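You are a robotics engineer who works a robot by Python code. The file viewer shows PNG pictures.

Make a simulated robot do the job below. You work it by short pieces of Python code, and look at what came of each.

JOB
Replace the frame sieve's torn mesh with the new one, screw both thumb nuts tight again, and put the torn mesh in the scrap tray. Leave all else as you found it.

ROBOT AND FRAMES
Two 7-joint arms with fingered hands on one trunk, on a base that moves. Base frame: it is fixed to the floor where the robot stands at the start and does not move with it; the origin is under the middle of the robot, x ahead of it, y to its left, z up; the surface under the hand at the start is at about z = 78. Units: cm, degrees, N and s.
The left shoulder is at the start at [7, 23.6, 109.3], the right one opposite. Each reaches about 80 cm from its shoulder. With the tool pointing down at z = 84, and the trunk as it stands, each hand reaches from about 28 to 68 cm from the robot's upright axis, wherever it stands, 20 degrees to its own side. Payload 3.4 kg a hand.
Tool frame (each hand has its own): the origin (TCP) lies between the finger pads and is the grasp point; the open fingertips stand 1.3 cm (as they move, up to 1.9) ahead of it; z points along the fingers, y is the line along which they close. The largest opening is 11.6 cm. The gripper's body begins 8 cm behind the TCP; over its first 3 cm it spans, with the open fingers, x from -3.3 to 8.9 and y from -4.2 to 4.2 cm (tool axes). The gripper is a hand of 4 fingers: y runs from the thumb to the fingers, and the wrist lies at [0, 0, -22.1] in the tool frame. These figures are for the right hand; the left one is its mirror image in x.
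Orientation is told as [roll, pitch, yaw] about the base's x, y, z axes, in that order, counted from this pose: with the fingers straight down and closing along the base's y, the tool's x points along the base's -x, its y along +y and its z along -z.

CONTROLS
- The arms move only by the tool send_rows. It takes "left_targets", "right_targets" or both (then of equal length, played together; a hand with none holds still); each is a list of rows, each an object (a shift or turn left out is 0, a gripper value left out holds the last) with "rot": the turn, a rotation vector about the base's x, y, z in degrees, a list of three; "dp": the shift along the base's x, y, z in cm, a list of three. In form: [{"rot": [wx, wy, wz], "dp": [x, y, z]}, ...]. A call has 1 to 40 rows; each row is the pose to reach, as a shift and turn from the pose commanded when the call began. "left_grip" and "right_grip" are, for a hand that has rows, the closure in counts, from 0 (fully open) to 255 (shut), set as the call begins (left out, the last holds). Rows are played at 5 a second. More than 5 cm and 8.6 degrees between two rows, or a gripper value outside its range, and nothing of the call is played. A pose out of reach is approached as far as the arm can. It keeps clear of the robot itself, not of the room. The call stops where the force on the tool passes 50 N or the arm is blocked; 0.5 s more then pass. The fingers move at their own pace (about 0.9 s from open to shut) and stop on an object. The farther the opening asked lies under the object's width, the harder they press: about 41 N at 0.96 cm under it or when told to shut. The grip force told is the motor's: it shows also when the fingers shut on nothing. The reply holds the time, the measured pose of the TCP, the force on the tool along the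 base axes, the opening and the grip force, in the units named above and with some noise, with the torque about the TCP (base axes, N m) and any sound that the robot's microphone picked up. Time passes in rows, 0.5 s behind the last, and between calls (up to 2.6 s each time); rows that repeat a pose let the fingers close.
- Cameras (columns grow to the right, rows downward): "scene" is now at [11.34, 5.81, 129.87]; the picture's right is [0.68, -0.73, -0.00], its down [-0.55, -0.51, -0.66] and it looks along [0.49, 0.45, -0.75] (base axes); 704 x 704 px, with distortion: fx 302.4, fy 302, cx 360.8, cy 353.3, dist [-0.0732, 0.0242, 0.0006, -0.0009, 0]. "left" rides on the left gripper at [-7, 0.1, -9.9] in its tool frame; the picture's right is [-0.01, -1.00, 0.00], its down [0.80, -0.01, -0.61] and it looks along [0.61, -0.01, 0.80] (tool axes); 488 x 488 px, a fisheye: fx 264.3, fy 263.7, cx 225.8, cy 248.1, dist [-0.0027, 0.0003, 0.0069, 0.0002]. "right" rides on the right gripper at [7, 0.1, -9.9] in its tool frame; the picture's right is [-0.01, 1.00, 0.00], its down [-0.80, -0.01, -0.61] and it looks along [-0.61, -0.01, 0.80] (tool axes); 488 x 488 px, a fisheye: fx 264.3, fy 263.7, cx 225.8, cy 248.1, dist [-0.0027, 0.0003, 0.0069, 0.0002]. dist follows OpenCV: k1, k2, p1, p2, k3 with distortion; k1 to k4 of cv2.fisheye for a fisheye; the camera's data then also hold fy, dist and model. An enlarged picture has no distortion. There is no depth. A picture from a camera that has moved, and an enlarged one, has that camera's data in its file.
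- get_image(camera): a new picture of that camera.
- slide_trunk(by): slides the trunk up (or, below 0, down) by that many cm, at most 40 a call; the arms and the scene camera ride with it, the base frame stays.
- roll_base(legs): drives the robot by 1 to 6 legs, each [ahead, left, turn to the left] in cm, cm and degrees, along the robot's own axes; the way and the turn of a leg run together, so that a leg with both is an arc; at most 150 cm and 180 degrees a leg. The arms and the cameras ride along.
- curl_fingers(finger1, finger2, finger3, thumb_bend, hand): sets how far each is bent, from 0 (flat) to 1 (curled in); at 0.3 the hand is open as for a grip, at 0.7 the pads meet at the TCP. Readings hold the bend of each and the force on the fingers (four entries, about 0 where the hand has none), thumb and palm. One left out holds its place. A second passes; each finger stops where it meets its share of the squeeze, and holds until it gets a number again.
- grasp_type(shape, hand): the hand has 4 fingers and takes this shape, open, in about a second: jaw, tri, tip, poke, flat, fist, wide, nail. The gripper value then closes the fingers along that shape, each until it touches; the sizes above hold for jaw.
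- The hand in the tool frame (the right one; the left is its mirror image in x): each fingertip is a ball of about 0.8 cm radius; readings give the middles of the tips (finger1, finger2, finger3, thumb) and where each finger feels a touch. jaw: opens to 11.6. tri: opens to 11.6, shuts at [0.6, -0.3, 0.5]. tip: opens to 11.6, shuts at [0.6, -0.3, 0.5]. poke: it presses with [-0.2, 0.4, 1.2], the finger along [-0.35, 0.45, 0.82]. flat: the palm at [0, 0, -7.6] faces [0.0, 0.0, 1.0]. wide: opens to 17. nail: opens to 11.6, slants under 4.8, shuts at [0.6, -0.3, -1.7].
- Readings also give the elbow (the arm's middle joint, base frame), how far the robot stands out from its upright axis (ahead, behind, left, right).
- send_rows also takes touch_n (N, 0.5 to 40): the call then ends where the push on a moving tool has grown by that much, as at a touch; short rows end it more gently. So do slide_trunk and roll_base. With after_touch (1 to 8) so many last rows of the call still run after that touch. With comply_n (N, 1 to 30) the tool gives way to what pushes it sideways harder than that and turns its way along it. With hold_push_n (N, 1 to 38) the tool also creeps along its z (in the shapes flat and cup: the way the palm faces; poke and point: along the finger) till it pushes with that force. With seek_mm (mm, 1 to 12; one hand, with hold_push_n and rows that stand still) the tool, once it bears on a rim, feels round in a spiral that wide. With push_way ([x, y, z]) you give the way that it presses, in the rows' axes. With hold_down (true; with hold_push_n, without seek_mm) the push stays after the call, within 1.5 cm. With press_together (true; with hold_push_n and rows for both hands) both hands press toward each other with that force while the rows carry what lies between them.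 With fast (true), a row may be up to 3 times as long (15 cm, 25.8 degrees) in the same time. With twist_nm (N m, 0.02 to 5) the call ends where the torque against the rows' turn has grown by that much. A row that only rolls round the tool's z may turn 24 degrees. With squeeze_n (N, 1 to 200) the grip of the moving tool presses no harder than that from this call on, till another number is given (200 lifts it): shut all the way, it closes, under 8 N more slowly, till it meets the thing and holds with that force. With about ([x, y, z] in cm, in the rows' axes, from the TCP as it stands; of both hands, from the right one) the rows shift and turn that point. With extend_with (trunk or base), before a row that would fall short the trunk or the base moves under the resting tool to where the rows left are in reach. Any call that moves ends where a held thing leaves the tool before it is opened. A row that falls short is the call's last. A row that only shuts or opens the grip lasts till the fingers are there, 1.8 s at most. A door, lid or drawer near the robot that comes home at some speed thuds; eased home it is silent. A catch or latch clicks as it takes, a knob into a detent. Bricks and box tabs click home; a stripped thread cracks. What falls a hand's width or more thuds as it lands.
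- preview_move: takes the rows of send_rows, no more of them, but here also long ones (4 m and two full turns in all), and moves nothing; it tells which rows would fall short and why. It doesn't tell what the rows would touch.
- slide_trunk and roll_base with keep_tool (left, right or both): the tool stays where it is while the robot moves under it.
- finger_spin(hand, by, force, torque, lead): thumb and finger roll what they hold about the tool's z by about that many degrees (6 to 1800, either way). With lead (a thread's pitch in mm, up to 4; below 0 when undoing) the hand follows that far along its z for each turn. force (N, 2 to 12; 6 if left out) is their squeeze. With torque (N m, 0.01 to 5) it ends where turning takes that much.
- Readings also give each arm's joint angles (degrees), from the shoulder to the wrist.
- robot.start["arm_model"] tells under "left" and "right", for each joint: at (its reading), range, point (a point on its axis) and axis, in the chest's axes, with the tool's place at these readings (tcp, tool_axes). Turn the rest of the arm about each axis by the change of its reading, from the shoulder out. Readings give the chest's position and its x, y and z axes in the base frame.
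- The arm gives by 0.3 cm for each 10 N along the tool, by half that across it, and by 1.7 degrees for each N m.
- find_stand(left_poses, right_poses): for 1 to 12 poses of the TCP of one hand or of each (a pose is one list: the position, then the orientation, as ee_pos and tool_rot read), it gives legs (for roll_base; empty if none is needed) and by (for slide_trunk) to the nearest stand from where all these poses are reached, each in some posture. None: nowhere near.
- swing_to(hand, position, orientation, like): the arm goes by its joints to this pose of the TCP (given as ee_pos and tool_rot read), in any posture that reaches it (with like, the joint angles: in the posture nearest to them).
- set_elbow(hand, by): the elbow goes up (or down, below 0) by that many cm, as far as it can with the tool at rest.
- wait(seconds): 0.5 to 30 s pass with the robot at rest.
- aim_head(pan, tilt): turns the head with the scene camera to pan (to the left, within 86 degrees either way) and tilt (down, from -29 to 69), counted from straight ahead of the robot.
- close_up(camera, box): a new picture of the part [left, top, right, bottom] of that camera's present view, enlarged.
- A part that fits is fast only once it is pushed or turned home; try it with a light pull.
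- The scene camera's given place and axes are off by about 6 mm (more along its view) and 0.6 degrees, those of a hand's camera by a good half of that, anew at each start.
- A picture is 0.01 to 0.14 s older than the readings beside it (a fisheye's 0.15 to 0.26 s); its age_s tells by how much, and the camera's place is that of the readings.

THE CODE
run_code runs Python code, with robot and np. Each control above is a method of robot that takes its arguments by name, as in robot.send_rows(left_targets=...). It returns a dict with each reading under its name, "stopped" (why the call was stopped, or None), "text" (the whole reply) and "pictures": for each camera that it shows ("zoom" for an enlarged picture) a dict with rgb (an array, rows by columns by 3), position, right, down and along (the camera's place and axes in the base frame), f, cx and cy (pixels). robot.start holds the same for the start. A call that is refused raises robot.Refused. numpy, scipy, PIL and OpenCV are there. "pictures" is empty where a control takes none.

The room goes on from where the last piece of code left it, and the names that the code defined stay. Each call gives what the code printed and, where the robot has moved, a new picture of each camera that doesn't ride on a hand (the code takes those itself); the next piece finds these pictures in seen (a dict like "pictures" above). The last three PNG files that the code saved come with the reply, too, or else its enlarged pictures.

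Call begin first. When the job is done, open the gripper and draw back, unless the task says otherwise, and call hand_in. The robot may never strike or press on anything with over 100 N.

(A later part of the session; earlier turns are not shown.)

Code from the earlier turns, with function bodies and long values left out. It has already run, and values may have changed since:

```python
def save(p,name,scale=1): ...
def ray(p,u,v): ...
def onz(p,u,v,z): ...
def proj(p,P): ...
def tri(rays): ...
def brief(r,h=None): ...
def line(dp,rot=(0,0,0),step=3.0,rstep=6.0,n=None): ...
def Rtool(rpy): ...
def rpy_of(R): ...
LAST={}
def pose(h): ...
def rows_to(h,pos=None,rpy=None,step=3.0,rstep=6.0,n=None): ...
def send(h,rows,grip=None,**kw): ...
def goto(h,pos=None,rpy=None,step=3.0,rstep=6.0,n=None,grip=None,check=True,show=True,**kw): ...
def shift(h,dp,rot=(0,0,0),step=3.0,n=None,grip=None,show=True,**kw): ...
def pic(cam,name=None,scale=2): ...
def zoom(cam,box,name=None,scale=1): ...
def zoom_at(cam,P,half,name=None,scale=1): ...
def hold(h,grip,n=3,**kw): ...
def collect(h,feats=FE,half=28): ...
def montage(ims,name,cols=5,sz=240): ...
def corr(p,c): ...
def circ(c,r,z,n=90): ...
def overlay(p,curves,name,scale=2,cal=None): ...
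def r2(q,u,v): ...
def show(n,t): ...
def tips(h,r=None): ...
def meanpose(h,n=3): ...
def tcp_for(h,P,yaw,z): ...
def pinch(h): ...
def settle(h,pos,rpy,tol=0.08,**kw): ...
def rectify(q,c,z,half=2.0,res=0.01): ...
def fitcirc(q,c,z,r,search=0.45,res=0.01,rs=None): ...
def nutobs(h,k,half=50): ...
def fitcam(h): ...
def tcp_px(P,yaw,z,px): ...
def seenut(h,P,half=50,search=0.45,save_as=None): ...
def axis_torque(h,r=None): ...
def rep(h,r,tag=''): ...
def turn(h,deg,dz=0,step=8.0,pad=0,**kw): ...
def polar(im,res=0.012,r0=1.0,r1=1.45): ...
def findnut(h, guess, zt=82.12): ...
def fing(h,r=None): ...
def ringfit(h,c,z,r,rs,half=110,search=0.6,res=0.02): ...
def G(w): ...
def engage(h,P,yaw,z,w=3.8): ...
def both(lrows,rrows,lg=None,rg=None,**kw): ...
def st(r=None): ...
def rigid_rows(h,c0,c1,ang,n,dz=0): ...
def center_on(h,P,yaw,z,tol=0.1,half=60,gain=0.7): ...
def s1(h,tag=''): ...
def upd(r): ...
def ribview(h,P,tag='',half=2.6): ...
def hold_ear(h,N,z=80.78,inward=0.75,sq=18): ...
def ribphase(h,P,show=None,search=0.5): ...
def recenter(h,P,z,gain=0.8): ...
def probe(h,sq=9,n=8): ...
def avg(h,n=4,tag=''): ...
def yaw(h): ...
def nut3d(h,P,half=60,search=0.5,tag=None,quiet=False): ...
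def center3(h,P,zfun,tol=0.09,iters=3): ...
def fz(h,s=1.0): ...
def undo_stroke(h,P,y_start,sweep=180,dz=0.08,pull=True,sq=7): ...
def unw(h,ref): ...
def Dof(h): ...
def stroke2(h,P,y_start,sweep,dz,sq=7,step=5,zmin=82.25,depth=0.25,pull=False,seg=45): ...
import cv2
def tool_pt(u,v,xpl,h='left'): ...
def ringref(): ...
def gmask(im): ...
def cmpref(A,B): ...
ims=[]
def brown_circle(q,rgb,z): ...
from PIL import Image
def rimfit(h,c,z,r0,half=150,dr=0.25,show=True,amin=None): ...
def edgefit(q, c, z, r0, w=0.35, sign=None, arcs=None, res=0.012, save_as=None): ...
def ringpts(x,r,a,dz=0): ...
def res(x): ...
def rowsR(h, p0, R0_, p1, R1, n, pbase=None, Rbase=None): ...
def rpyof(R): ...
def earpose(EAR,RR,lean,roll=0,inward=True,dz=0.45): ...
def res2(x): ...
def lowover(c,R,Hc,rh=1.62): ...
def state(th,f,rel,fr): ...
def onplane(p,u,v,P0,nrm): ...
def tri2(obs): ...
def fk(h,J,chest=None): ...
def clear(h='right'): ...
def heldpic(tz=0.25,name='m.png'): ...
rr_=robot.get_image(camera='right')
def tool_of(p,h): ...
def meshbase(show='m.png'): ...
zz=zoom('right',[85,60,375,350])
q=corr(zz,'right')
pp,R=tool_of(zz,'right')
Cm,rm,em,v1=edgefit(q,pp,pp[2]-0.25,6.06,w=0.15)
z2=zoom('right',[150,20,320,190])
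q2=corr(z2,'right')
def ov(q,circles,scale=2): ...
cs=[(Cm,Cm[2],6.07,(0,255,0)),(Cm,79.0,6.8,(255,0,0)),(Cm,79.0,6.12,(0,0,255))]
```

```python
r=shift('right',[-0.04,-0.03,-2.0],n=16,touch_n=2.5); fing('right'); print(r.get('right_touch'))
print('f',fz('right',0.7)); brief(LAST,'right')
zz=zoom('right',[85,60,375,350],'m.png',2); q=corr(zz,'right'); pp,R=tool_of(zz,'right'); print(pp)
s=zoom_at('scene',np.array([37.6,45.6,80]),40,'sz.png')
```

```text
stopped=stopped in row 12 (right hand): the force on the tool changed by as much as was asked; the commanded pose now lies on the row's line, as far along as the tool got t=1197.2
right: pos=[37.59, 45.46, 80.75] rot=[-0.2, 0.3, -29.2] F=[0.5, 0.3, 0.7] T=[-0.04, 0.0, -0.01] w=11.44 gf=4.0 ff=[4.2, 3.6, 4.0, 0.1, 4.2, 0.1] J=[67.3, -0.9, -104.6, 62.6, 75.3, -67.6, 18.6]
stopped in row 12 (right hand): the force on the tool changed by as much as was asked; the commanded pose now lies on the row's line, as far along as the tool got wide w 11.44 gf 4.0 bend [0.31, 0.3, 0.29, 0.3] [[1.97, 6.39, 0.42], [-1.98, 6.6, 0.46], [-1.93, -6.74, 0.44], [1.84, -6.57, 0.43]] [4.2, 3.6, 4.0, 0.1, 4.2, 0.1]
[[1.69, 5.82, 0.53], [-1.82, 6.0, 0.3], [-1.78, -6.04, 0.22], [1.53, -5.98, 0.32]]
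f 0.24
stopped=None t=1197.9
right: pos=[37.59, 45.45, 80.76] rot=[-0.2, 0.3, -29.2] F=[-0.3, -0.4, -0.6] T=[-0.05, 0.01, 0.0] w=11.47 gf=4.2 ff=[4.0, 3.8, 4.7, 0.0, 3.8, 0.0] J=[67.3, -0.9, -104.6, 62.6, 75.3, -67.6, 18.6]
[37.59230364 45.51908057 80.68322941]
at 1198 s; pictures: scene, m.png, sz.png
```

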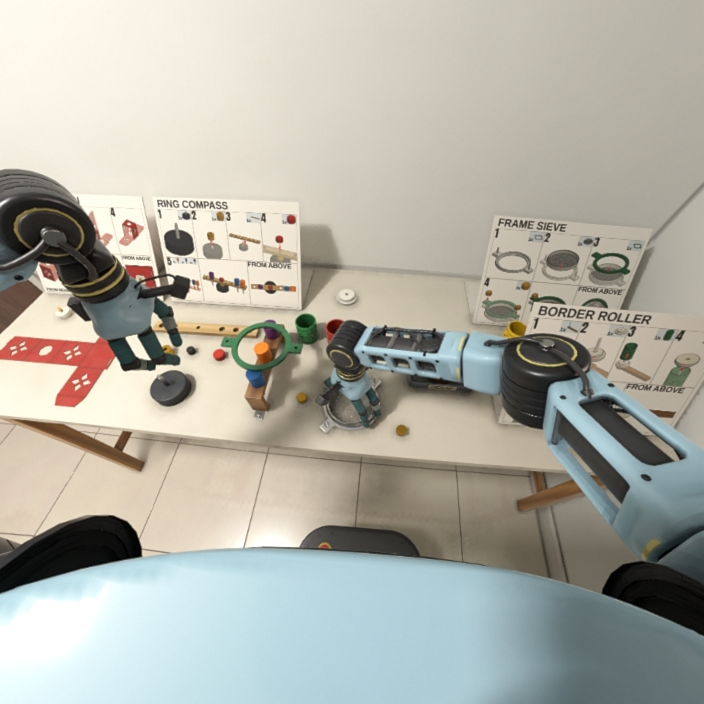

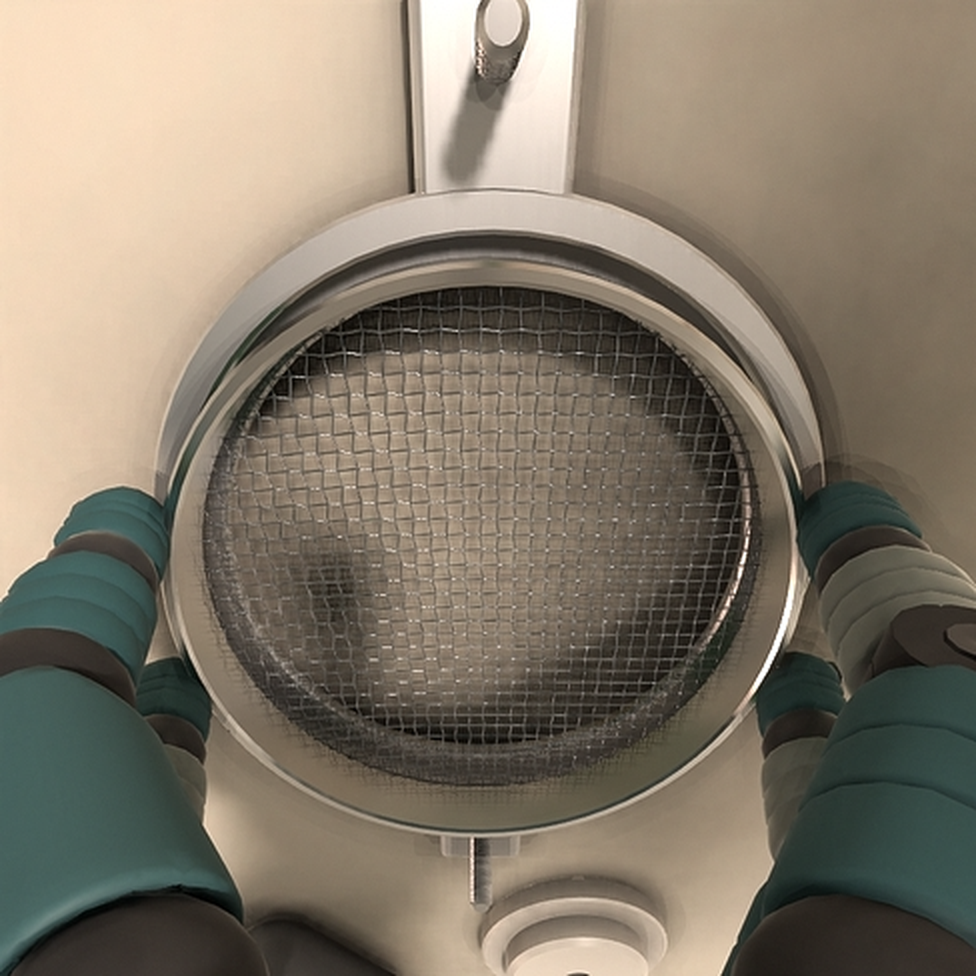

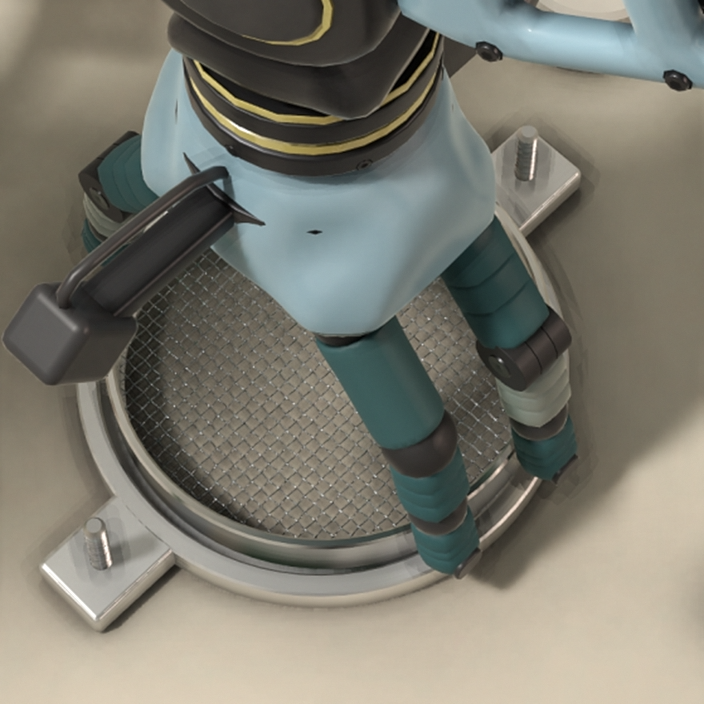

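```python
pp,R=pose('right')
r=shift('right',R@np.array([0.2,0.03,-0.1]),n=2)
r=shift('right',[0,0,-0.8],n=8,touch_n=3); fing('right'); print(r.get('right_touch'))
print('f',fz('right',0.7)); brief(LAST,'right')
zz=zoom('right',[85,60,375,350],'m.png',2); q=corr(zz,'right'); pp,R=tool_of(zz,'right'); print(pp)
s=zoom_at('scene',np.array([37.6,45.6,80]),40,'sz.png')
```

```text
stopped=None t=1198.6
right: pos=[37.36, 45.56, 80.92] rot=[-0.1, 0.3, -29.1] F=[-0.1, -0.3, -0.9] T=[-0.03, -0.03, 0.0] w=11.47 gf=4.3 ff=[4.0, 4.0, 4.6, 0.0, 3.5, 0.0] J=[67.4, -0.8, -104.6, 63.1, 75.1, -67.7, 19.0]
stopped=stopped in row 8 (right hand): the force on the tool changed by as much as was asked; the commanded pose now lies on the row's line, as far along as the tool got t=1200.8
right: pos=[37.35, 45.7, 80.3] rot=[0.3, 0.4, -29.2] F=[-0.5, 0.6, 0.5] T=[0.06, 0.02, 0.01] w=11.37 gf=3.8 ff=[4.1, 3.7, 4.2, 0.0, 2.9, 0.0] J=[66.6, -1.1, -104.6, 62.2, 74.8, -67.1, 18.6]
stopped in row 8 (right hand): the force on the tool changed by as much as was asked; the commanded pose now lies on the row's line, as far along as the tool got wide w 11.37 gf 3.8 bend [0.31, 0.3, 0.3, 0.31] [[1.91, 6.55, 0.48], [-1.87, 6.74, 0.38], [-1.96, -6.61, 0.42], [2.03, -6.47, 0.48]] [4.1, 3.7, 4.2, 0.0, 2.9, 0.0]
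[[1.6, 5.96, 0.44], [-1.87, 6.05, 0.39], [-1.79, -6.0, 0.3], [1.64, -5.82, 0.3]]
f 0.67
stopped=None t=1201.5
right: pos=[37.36, 45.67, 80.3] rot=[0.1, 0.4, -29.1] F=[0.4, 0.1, 0.5] T=[0.09, 0.02, 0.0] w=11.37 gf=4.0 ff=[4.1, 3.7, 4.5, 0.1, 2.9, 0.1] J=[66.6, -1.1, -104.6, 62.1, 74.8, -67.1, 18.6]
[37.3103307  45.75091347 80.44358285]
at 1202 s; pictures: scene, m.png, sz.png
```

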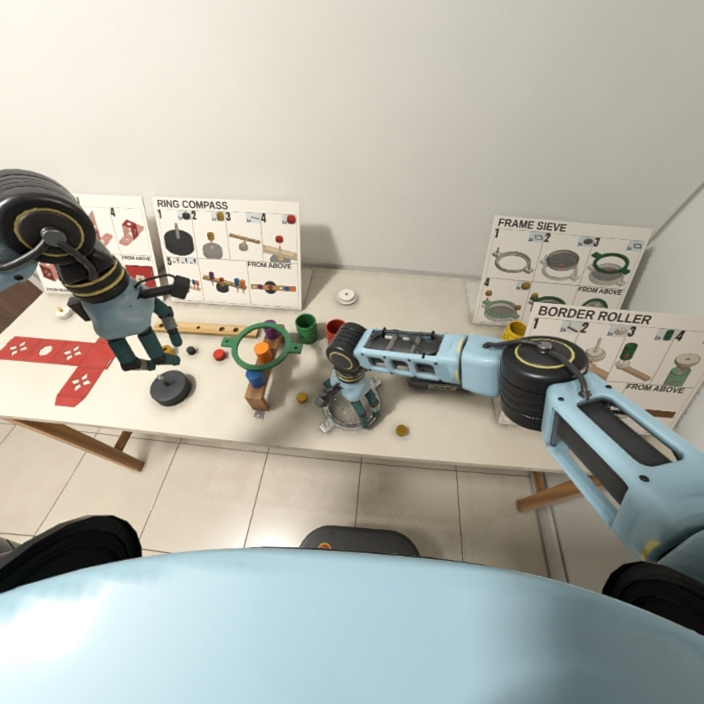

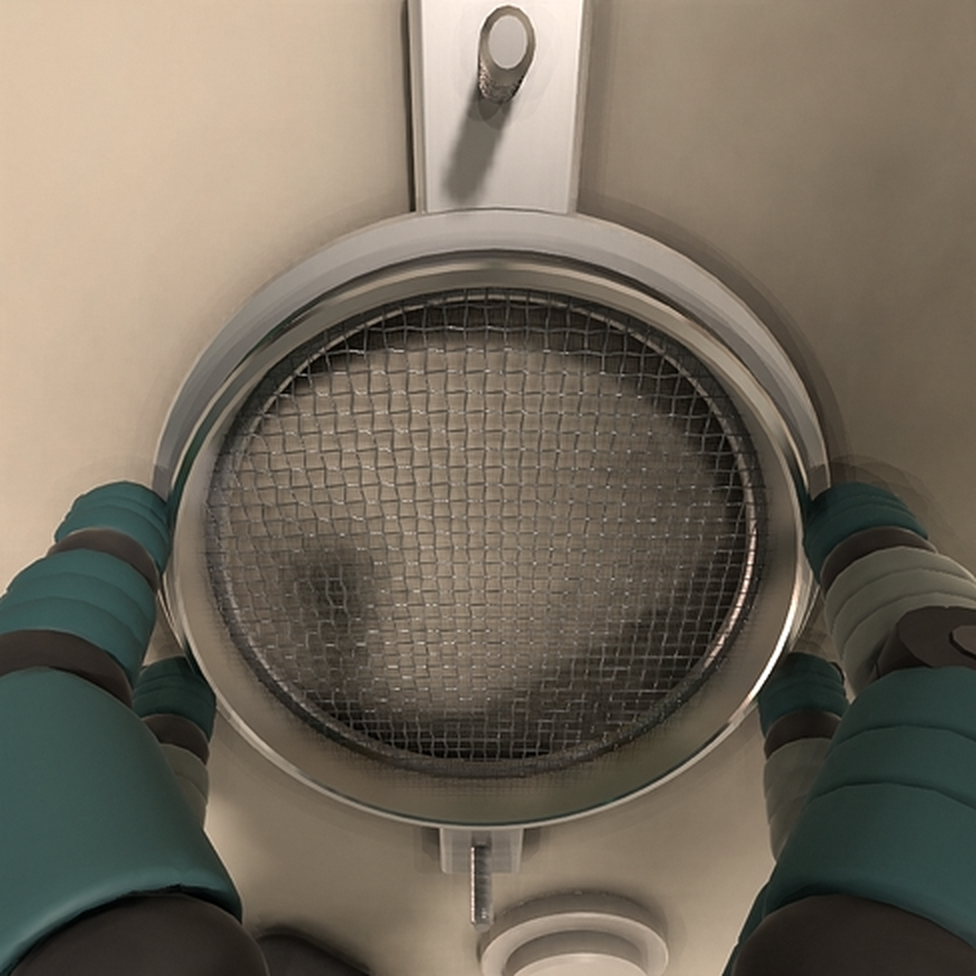

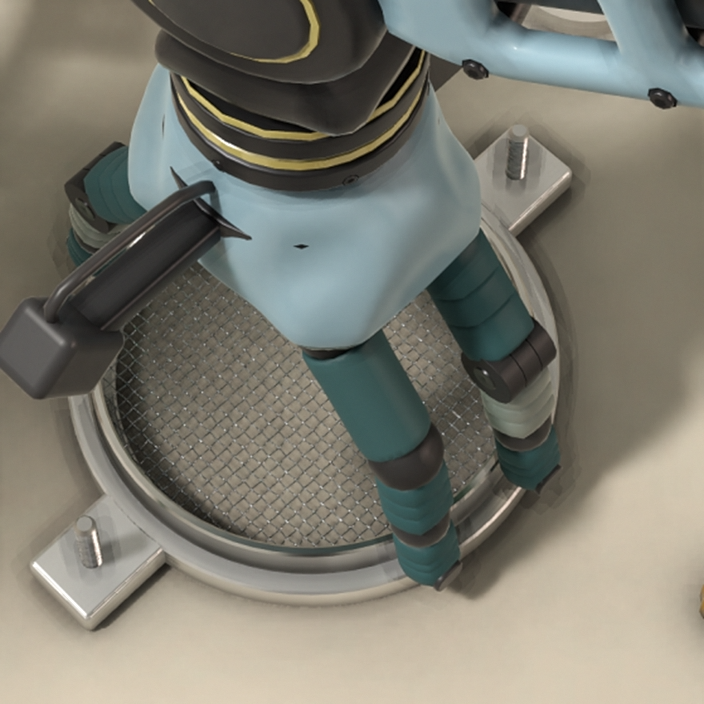

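```python
r=hold('right',68,n=3); fing('right')
r=shift('right',[0,0,2],n=4,touch_n=3)
r=shift('right',[0,0,4],n=3)
upd(robot.wait(seconds=0.5))
z1=zoom_at('right',[37.45,45.65,80],105)
r=goto('right',[38,27,90],[0,0,-29],step=2.5)
upd(robot.wait(seconds=0.5))
z2=zoom_at('right',[37.45,45.65,80],75)
z3=zoom_at('scene',np.array([37.5,45.6,80]),36)
z4=zoom_at('left',[37.45,45.65,80],45)
montage([z1['rgb'],z2['rgb'],z3['rgb'],z4['rgb']],'m.png',2,700)
```

```text
None wide w 12.66 gf 0.1 bend [0.26, 0.26, 0.26, 0.31] [[1.89, 7.02, 0.17], [-1.87, 6.96, 0.19], [-1.88, -6.96, 0.18], [1.86, -6.96, 0.17]] [0.1, 0.0, 0.1, 0.1, 0.0, 0.0]
stopped=None t=1204.2
right: pos=[37.5, 45.62, 82.25] rot=[0.1, 0.4, -29.2] F=[-0.2, 0.0, -0.3] T=[0.04, 0.02, -0.01] w=12.66 gf=0.1 ff=[0.1, 0.1, 0.0, 0.0, 0.1, 0.0] J=[68.6, 0.2, -103.5, 65.7, 75.1, -69.3, 20.0]
stopped=None t=1205.2
right: pos=[37.37, 45.61, 86.32] rot=[0.1, 0.4, -29.2] F=[0.5, 0.6, 0.2] T=[0.02, 0.0, 0.01] w=12.66 gf=0.2 ff=[0.0, 0.1, 0.0, 0.0, 0.0, 0.0] J=[72.4, 2.9, -100.8, 72.4, 76.3, -73.7, 22.4]
stopped=None t=1207.8
right: pos=[37.91, 27.01, 89.86] rot=[0.1, -0.1, -29.0] F=[0.3, -0.4, 0.4] T=[0.0, 0.03, 0.02] w=12.67 gf=0.1 ff=[0.1, 0.1, 0.0, 0.1, 0.0, 0.0] J=[78.3, 41.6, -103.1, 108.4, 74.2, -73.2, 19.3]
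at 1208 s; pictures: scene, m.png
```

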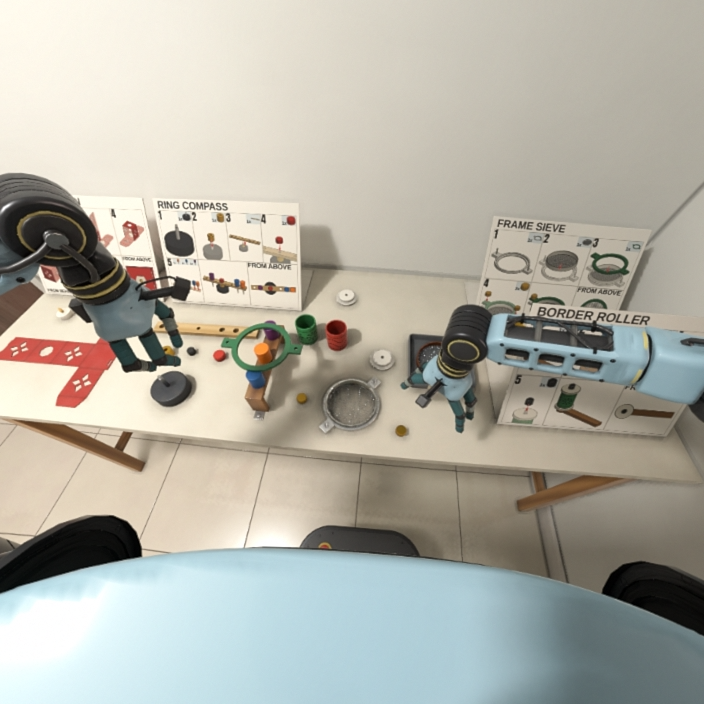

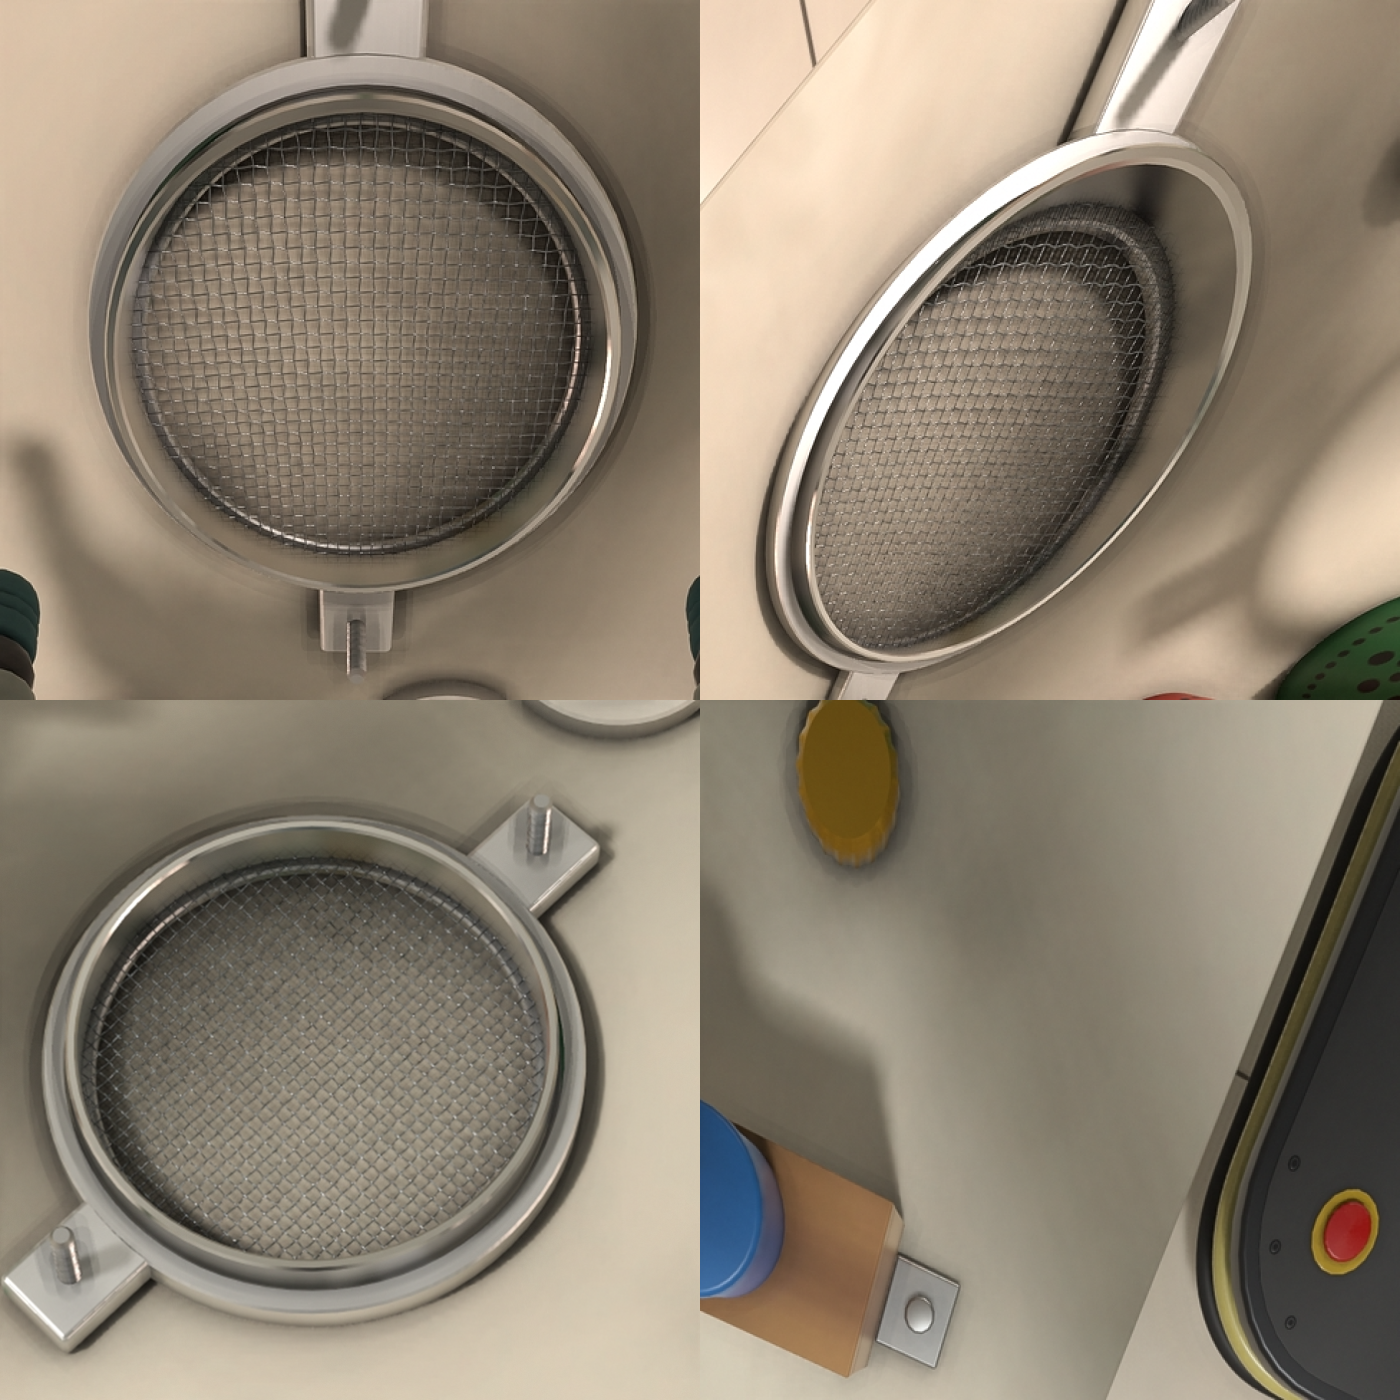

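```python
r=goto('right',[44,30,99],[0,0,-29],step=2.5)
r=upd(robot.slide_trunk(by=-6))
r=upd(robot.grasp_type(shape='tip',hand='right'))
r=goto('right',[50.8,38.2,88],[0,0,-29],step=2.5,grip=G(3.6))
r=goto('left',[30,58,100],[0,0,20],step=2.5,rstep=8)
r=goto('left',[31.9,44.0,92],[0,0,106],step=2.5,rstep=8,grip=G(3.4))
r=goto('left',[31.9,44.0,83.2],[0,0,106],step=2.0,touch_n=4)
upd(robot.wait(seconds=0.7))
def stud(h,P,half=22,tag=None):
    z=zoom_at(h,P,half); q=corr(z,h)
    C,rr,vis=fitcirc(q,P,P[2],0.3,search=0.55,res=0.005,rs=[0.18,0.19,0.2,0.21])
    if tag: cv2.putText(vis,tag,(5,25),0,0.8,(255,0,0),2); ims.append(vis)
    print(h,'stud',C.round(2),rr,'cam',np.round(q['position'],2)); return C
ims=[]
SL=stud('left',[30.3,49.7,81.45],tag='L'); SR=stud('right',[44.7,41.6,81.45],tag='R')
montage(ims,'m.png',2,500); print(np.linalg.norm(SL-SR))
p=pic('left','l0.png'); p=pic('right','r0.png')
```

```text
stopped=None t=1209.7
right: pos=[44.1, 29.97, 99.14] rot=[0.0, -0.1, -29.1] F=[0.0, 0.7, 0.3] T=[0.01, 0.01, -0.01] w=12.67 gf=0.0 ff=[0.0, 0.0, 0.0, 0.1, 0.2, 0.0] J=[88.8, 34.8, -96.5, 96.7, 88.0, -83.0, 11.3]
stopped=None t=1213.5
right: pos=[50.8, 38.34, 87.9] rot=[-0.2, 0.0, -28.6] F=[-1.0, 0.0, 0.3] T=[-0.04, -0.01, -0.03] w=3.8 gf=0.1 ff=[0.0, 0.0, 0.0, 0.0, 0.1, 0.1] J=[81.3, 9.4, -95.4, 57.5, 86.3, -79.8, -2.4]
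stopped=None t=1216.3
left: pos=[30.13, 57.94, 100.04] rot=[0.2, 0.2, 19.9] F=[-0.4, 0.2, 0.6] T=[-0.01, 0.02, -0.02] w=2.1 gf=0.1 ff=[0.0, 0.0, 0.1, 0.1, 0.0, 0.0] J=[73.3, 54.9, -69.1, 123.6, -94.0, 101.4, -13.6]
stopped=None t=1219.7
left: pos=[31.89, 44.04, 91.79] rot=[-0.3, -0.1, 105.8] F=[0.2, -0.5, -0.8] T=[0.02, 0.0, 0.0] w=3.46 gf=0.2 ff=[0.0, 0.0, 0.0, 0.0, 0.0, 0.0] J=[63.9, 26.7, -76.1, 111.6, -111.7, 99.6, 85.8]
stopped=None t=1223.8
left: pos=[31.81, 44.02, 83.22] rot=[0.3, 0.0, 106.3] F=[0.4, -0.1, 0.8] T=[-0.01, 0.02, 0.04] w=3.46 gf=0.0 ff=[0.1, 0.0, 0.1, 0.0, 0.0, 0.0] J=[57.1, 26.2, -82.6, 104.7, -120.1, 90.0, 82.7]
left stud [30.5  49.63 81.45] 0.19 cam [30.25 50.45 92.97]
right stud [44.88 41.45 81.45] 0.19 cam [44.5  41.43 97.72]
16.54378433128285
at 1224 s; pictures: scene, m.png, l0.png, r0.png
```

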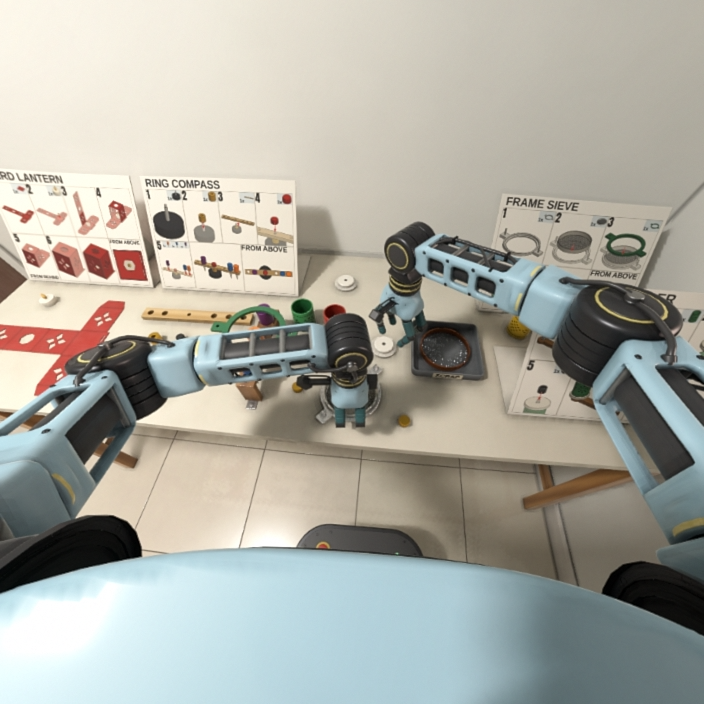

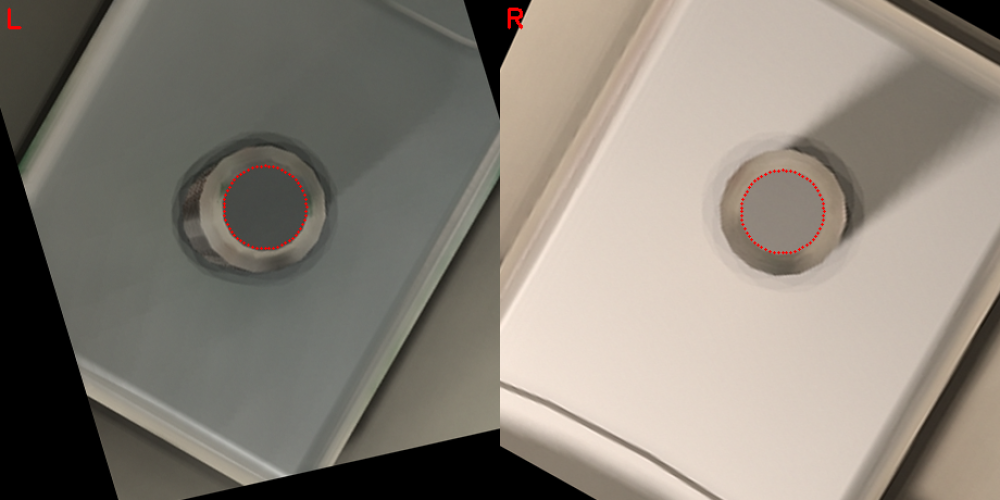

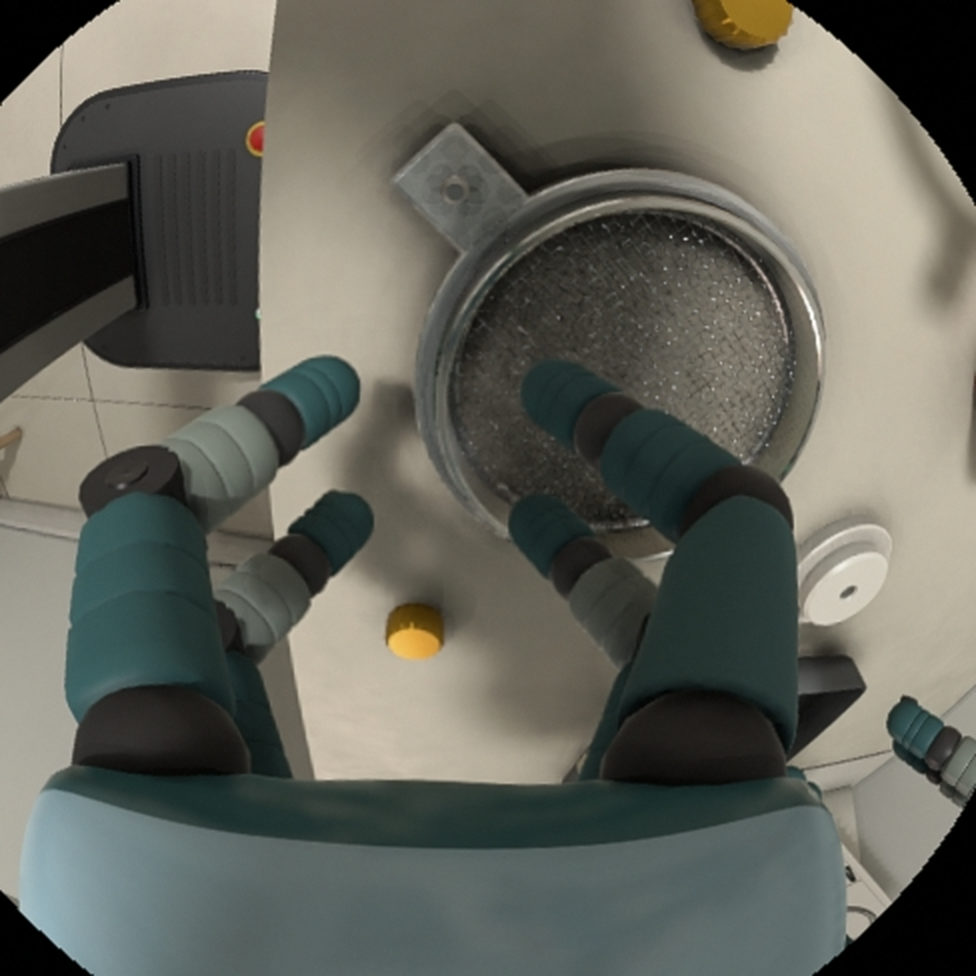

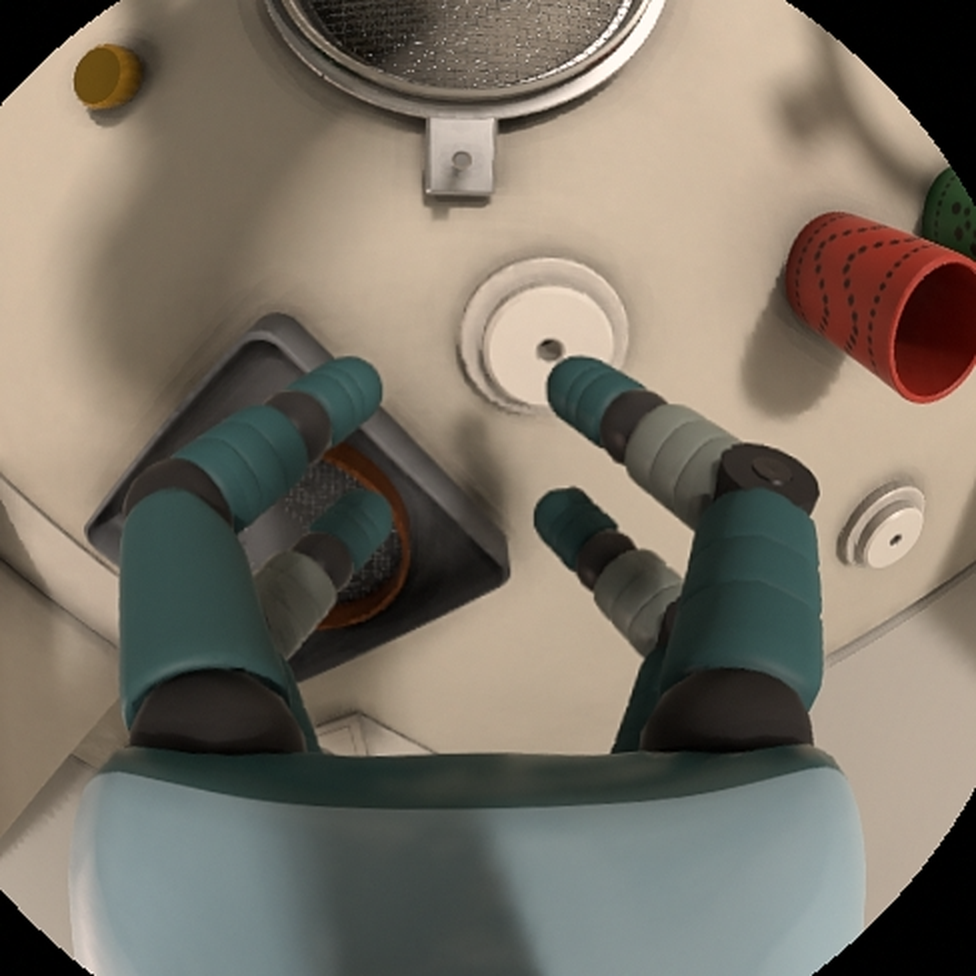

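```python
r=shift('left',[0,0,14],step=3.5)
r=goto('left',[36.7,71.8,95],[0,0,54],step=2.5,rstep=8)
upd(robot.wait(seconds=0.7))
p=pic('left','l0.png'); qL=corr(p,'left'); ims=[]
zz=zoom_at('left',[41.4,68.4,89.7],120); q=corr(zz,'left')
C,rr,e,vis=edgefit(qL,[41.4,68.4],89.7,6.82,w=0.6,sign=1); print(C,rr,e)
Image.fromarray(rectify(qL,C,89.7,10.5,0.02)).save('m.png')
```

```text
stopped=None t=1225.8
left: pos=[31.79, 43.84, 97.29] rot=[0.1, 0.0, 106.4] F=[-0.3, 0.0, 0.2] T=[0.02, 0.04, 0.0] w=3.46 gf=0.0 ff=[0.0, 0.1, 0.1, 0.0, 0.0, 0.0] J=[72.7, 26.7, -75.5, 112.9, -102.1, 101.7, 89.2]
stopped=None t=1229.5
left: pos=[36.86, 72.05, 95.16] rot=[0.3, 0.1, 53.6] F=[-0.6, -0.3, 0.8] T=[-0.05, -0.02, -0.04] w=3.46 gf=0.2 ff=[0.0, 0.0, 0.0, 0.0, 0.1, 0.0] J=[70.8, 61.5, -72.0, 99.0, -98.9, 92.5, -10.7]
[41.53825558 68.16696254 89.7       ] 6.967676045099727 0.016429728313049896
at 1230 s; pictures: scene, l0.png, m.png
```

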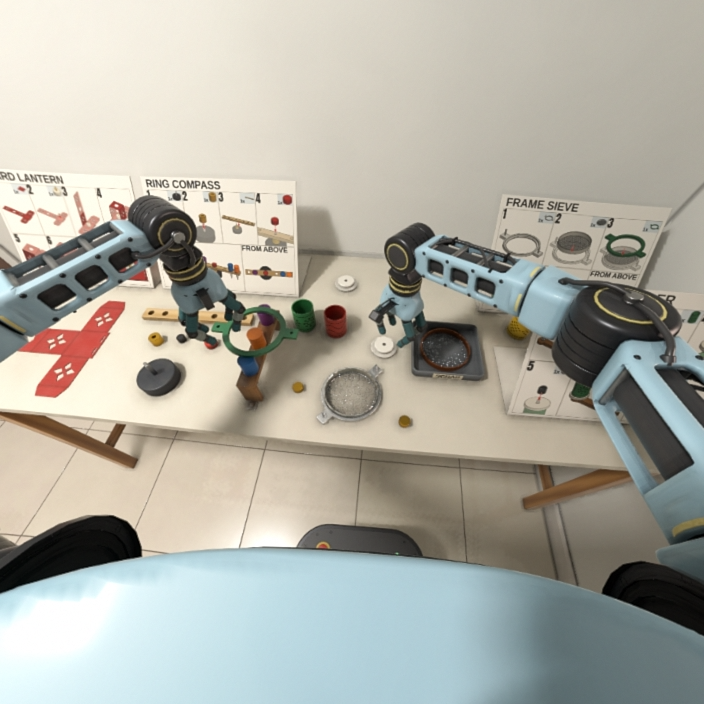

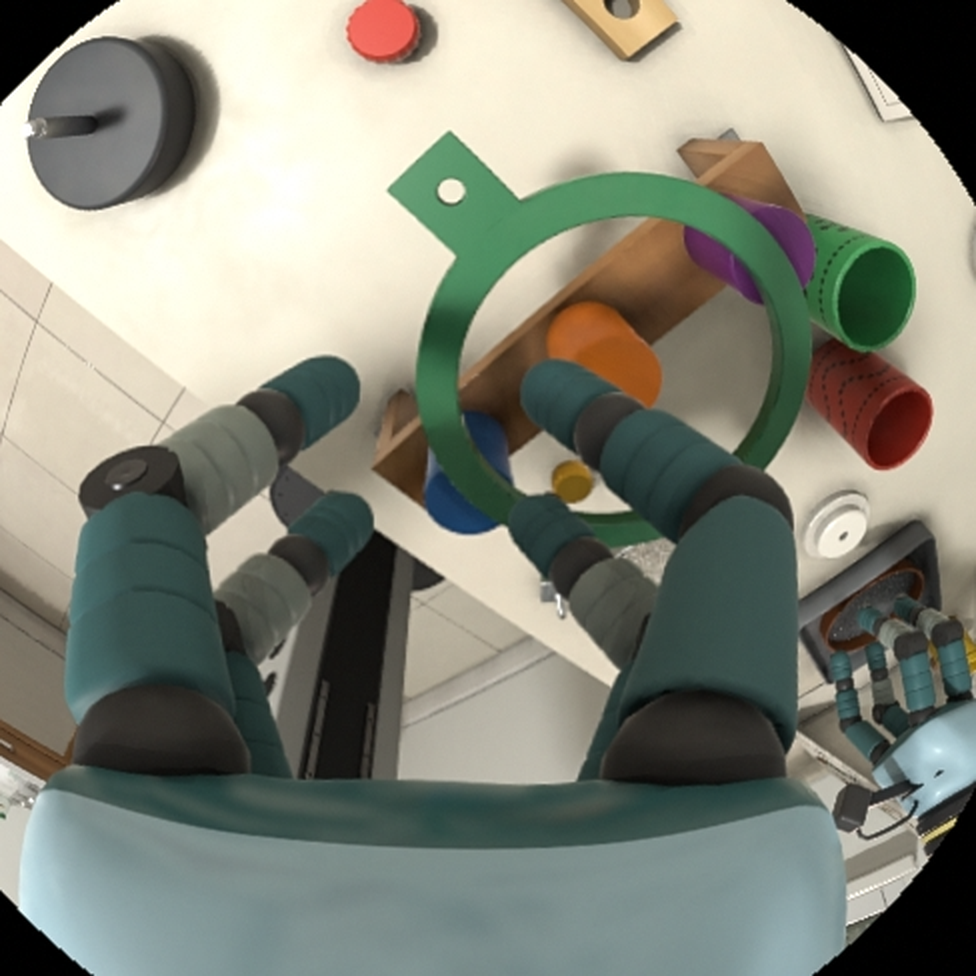

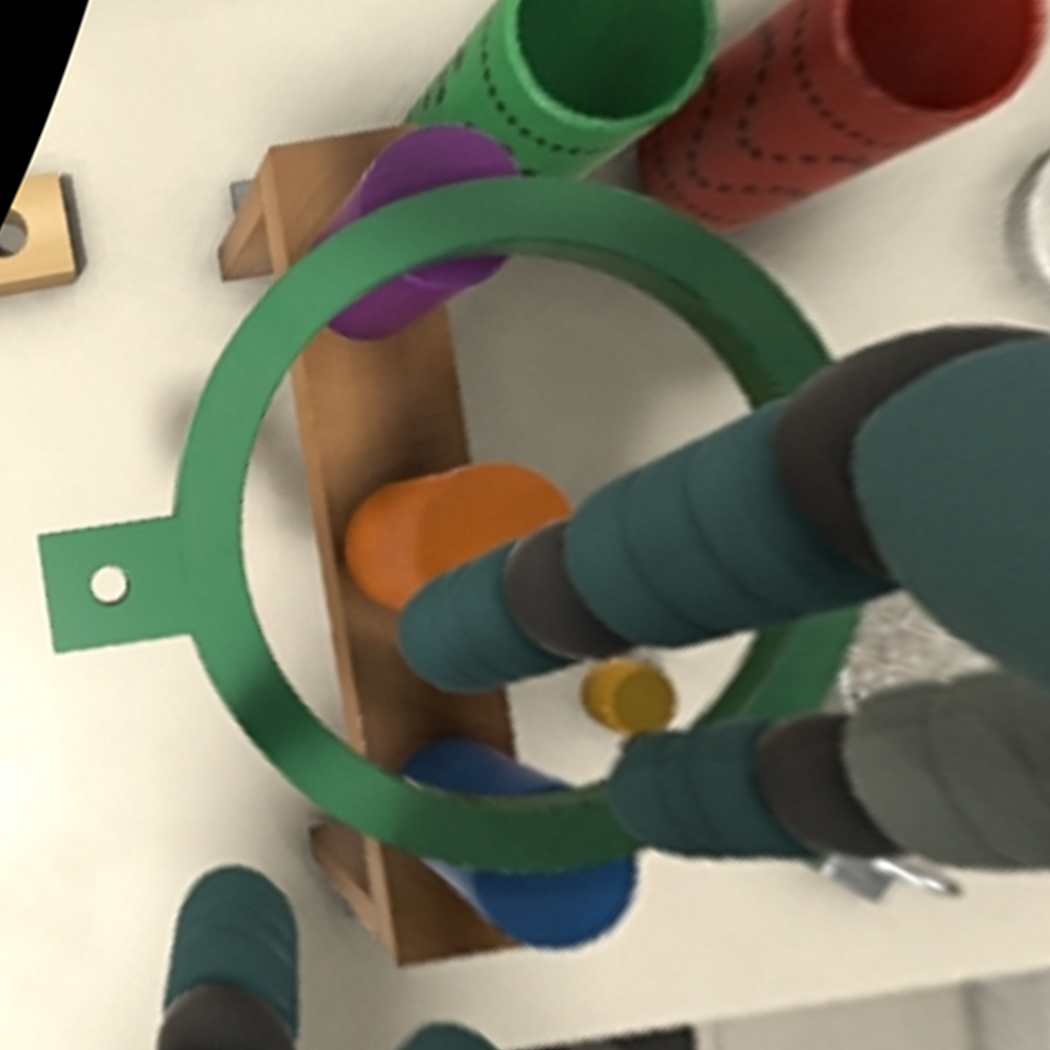

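```python
RC=np.array([41.53,68.37]); RA=98.1
d=np.radians(RA+45); T=RC+5.81*np.array([np.cos(d),np.sin(d)])
r=goto('left',[T[0],T[1],92.3],[5,0,RA-45],step=1.0)
upd(robot.wait(seconds=0.5))
p=pic('left'); qL=corr(p,'left'); pp,R=tool_of(p,'left')
C,rr,e,vis=edgefit(qL,RC,90.03,6.82,w=0.3,sign=1); k=6.82/rr; C3=qL['position']+(C-qL['position'])*k; print('ring',C3.round(2),rr,e,'tcp',pp.round(2),pose('left')[0])
T=C3[:2]+5.81*np.array([np.cos(d),np.sin(d)]); dp=np.array([T[0]-pp[0],T[1]-pp[1],(C3[2]+90.03)/2-0.3+0.45-pp[2]]); print(dp)
r=shift('left',dp,n=5,touch_n=2.5)
upd(robot.wait(seconds=0.5))
p=pic('left','l0.png'); qL=corr(p,'left'); pp,R=tool_of(p,'left')
C,rr,e,vis=edgefit(qL,RC,90.03,6.82,w=0.3,sign=1); k=6.82/rr; C3=qL['position']+(C-qL['position'])*k; print('ring',C3.round(2),rr,e,'tcp',pp.round(2),'tool',(R.T@(C3-pp)).round(2))
```

```text
stopped=None t=1231.2
left: pos=[36.78, 71.82, 92.19] rot=[4.7, 0.2, 53.4] F=[0.3, 0.0, 0.0] T=[0.01, 0.02, 0.0] w=3.46 gf=0.0 ff=[0.0, 0.1, 0.1, 0.0, 0.0, 0.0] J=[69.3, 57.5, -74.6, 95.4, -101.9, 93.3, -10.2]
ring [41.59 68.43 89.92] 6.753372719543884 0.023593236566394005 tcp [36.88 71.71 92.09] [36.8  71.82 92.2 ]
[ 0.06699322  0.20605762 -1.96371348]
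stopped=None t=1233.2
left: pos=[36.87, 71.84, 90.16] rot=[4.7, 0.3, 53.6] F=[-0.5, 0.1, -0.8] T=[-0.02, 0.0, 0.0] w=3.46 gf=0.2 ff=[0.1, 0.0, 0.1, 0.0, 0.0, 0.1] J=[67.6, 56.9, -75.4, 94.0, -103.2, 91.0, -10.7]
ring [41.56 68.4  90.  ] 6.798543389630262 0.021776335858217255 tcp [36.9  71.76 90.21] tool [-0.09 -5.74 -0.27]
at 1234 s; pictures: scene, l0.png
```

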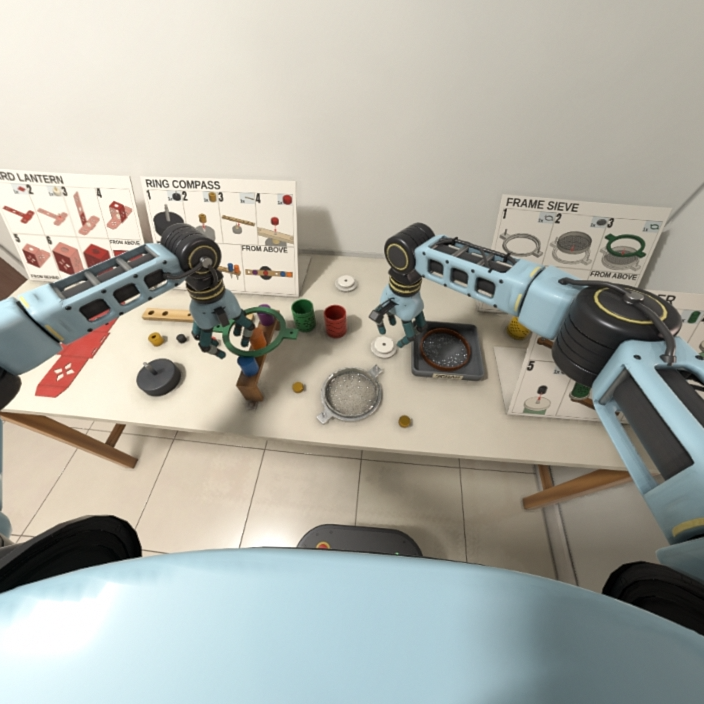

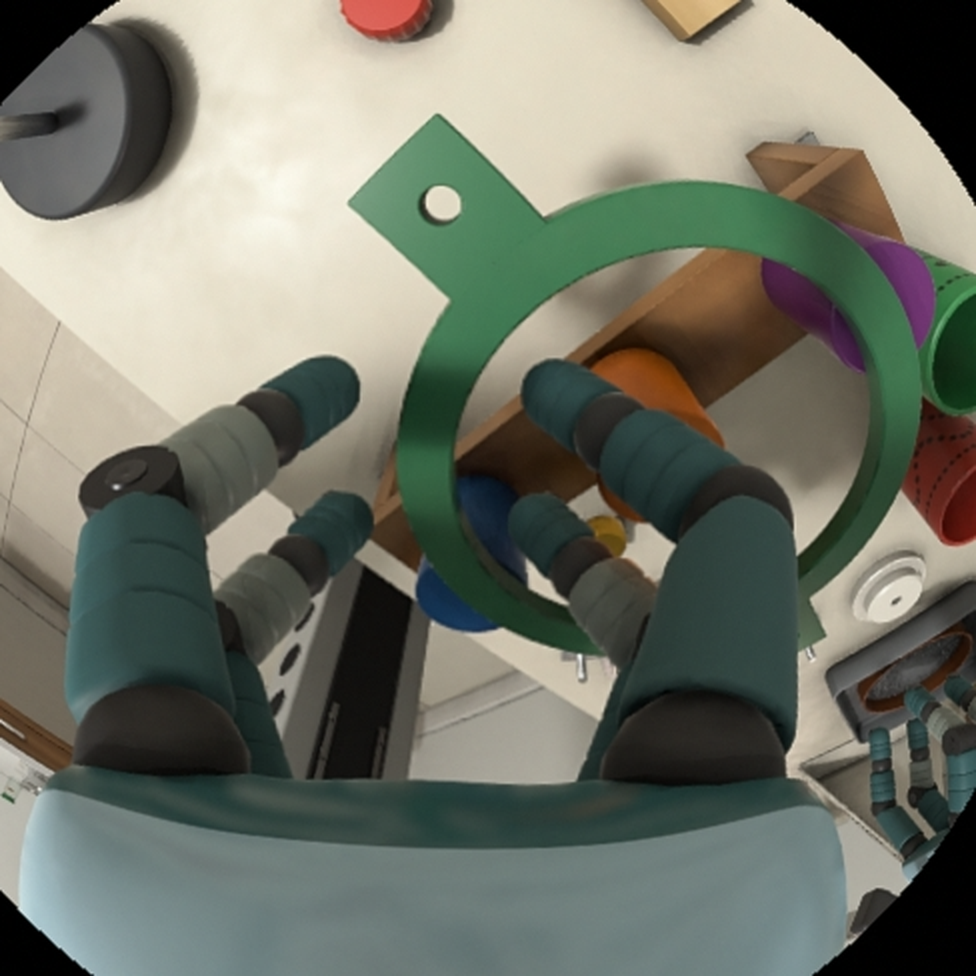

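```python
def faredge():
    p=pic('left'); im=p['rgb'].astype(float); g=im[...,1]-0.5*(im[...,0]+im[...,2])
    out=[]
    for row in [190,205,220]:
        prof=g[row-2:row+3,425:470].mean(0); i=np.where(prof>14)[0]
        out.append(425+i[0] if len(i) else None)
    return p,out
r=hold('left',255,n=6,squeeze_n=7)
r=hold('left',255,n=2,squeeze_n=11); fing('left'); print(r.get('left_touch'))
T_PICK=r['clock']
pA=pic('left'); 
r=shift('left',[0,0,1.2],n=4); fing('left'); print(r.get('left_touch'))
pB=pic('left','l0.png')
a=cv2.resize(pA['rgb'],None,fx=2,fy=2,interpolation=cv2.INTER_CUBIC); b=cv2.resize(pB['rgb'],None,fx=2,fy=2,interpolation=cv2.INTER_CUBIC)
def cmpi(a,b):
    ma,mb=gmask(a),gmask(b); return (np.stack([ma,mb,mb],2)*255).astype(np.uint8)
Image.fromarray(cmpi(a,b)).save('m.png'); RINGA=a
```

```text
None jaw w 1.28 gf 10.9 bend [0.68, 0.68, 0.67, 0.65] [[-1.86, 1.15, 0.57], [1.91, 1.21, 0.31], [1.81, -1.35, 0.31], [-1.8, -1.4, 0.39]] [10.2, 9.1, 9.7, 0.0, 9.6, 0.1]
[[-1.68, 0.59, 0.4], [1.73, 0.59, 0.34], [2.13, -0.87, 0.41], [-2.04, -0.94, 0.38]]
stopped=None t=1238.1
left: pos=[36.79, 71.86, 91.31] rot=[4.8, 0.2, 53.6] F=[0.1, 0.2, -0.6] T=[0.02, 0.0, 0.01] w=1.3 gf=10.9 ff=[10.5, 9.7, 10.6, 0.1, 10.3, 0.1] J=[68.5, 57.2, -74.9, 94.8, -102.6, 92.5, -10.4]
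None jaw w 1.3 gf 10.9 bend [0.68, 0.68, 0.67, 0.65] [[-1.9, 1.08, 0.46], [1.91, 1.21, 0.31], [1.81, -1.35, 0.31], [-1.96, -1.42, 0.41]] [10.5, 9.7, 10.6, 0.1, 10.3, 0.1]
[[-1.69, 0.62, 0.33], [1.82, 0.64, 0.36], [2.11, -0.85, 0.38], [-2.15, -0.86, 0.39]]
at 1238 s; pictures: scene, l0.png, m.png
```

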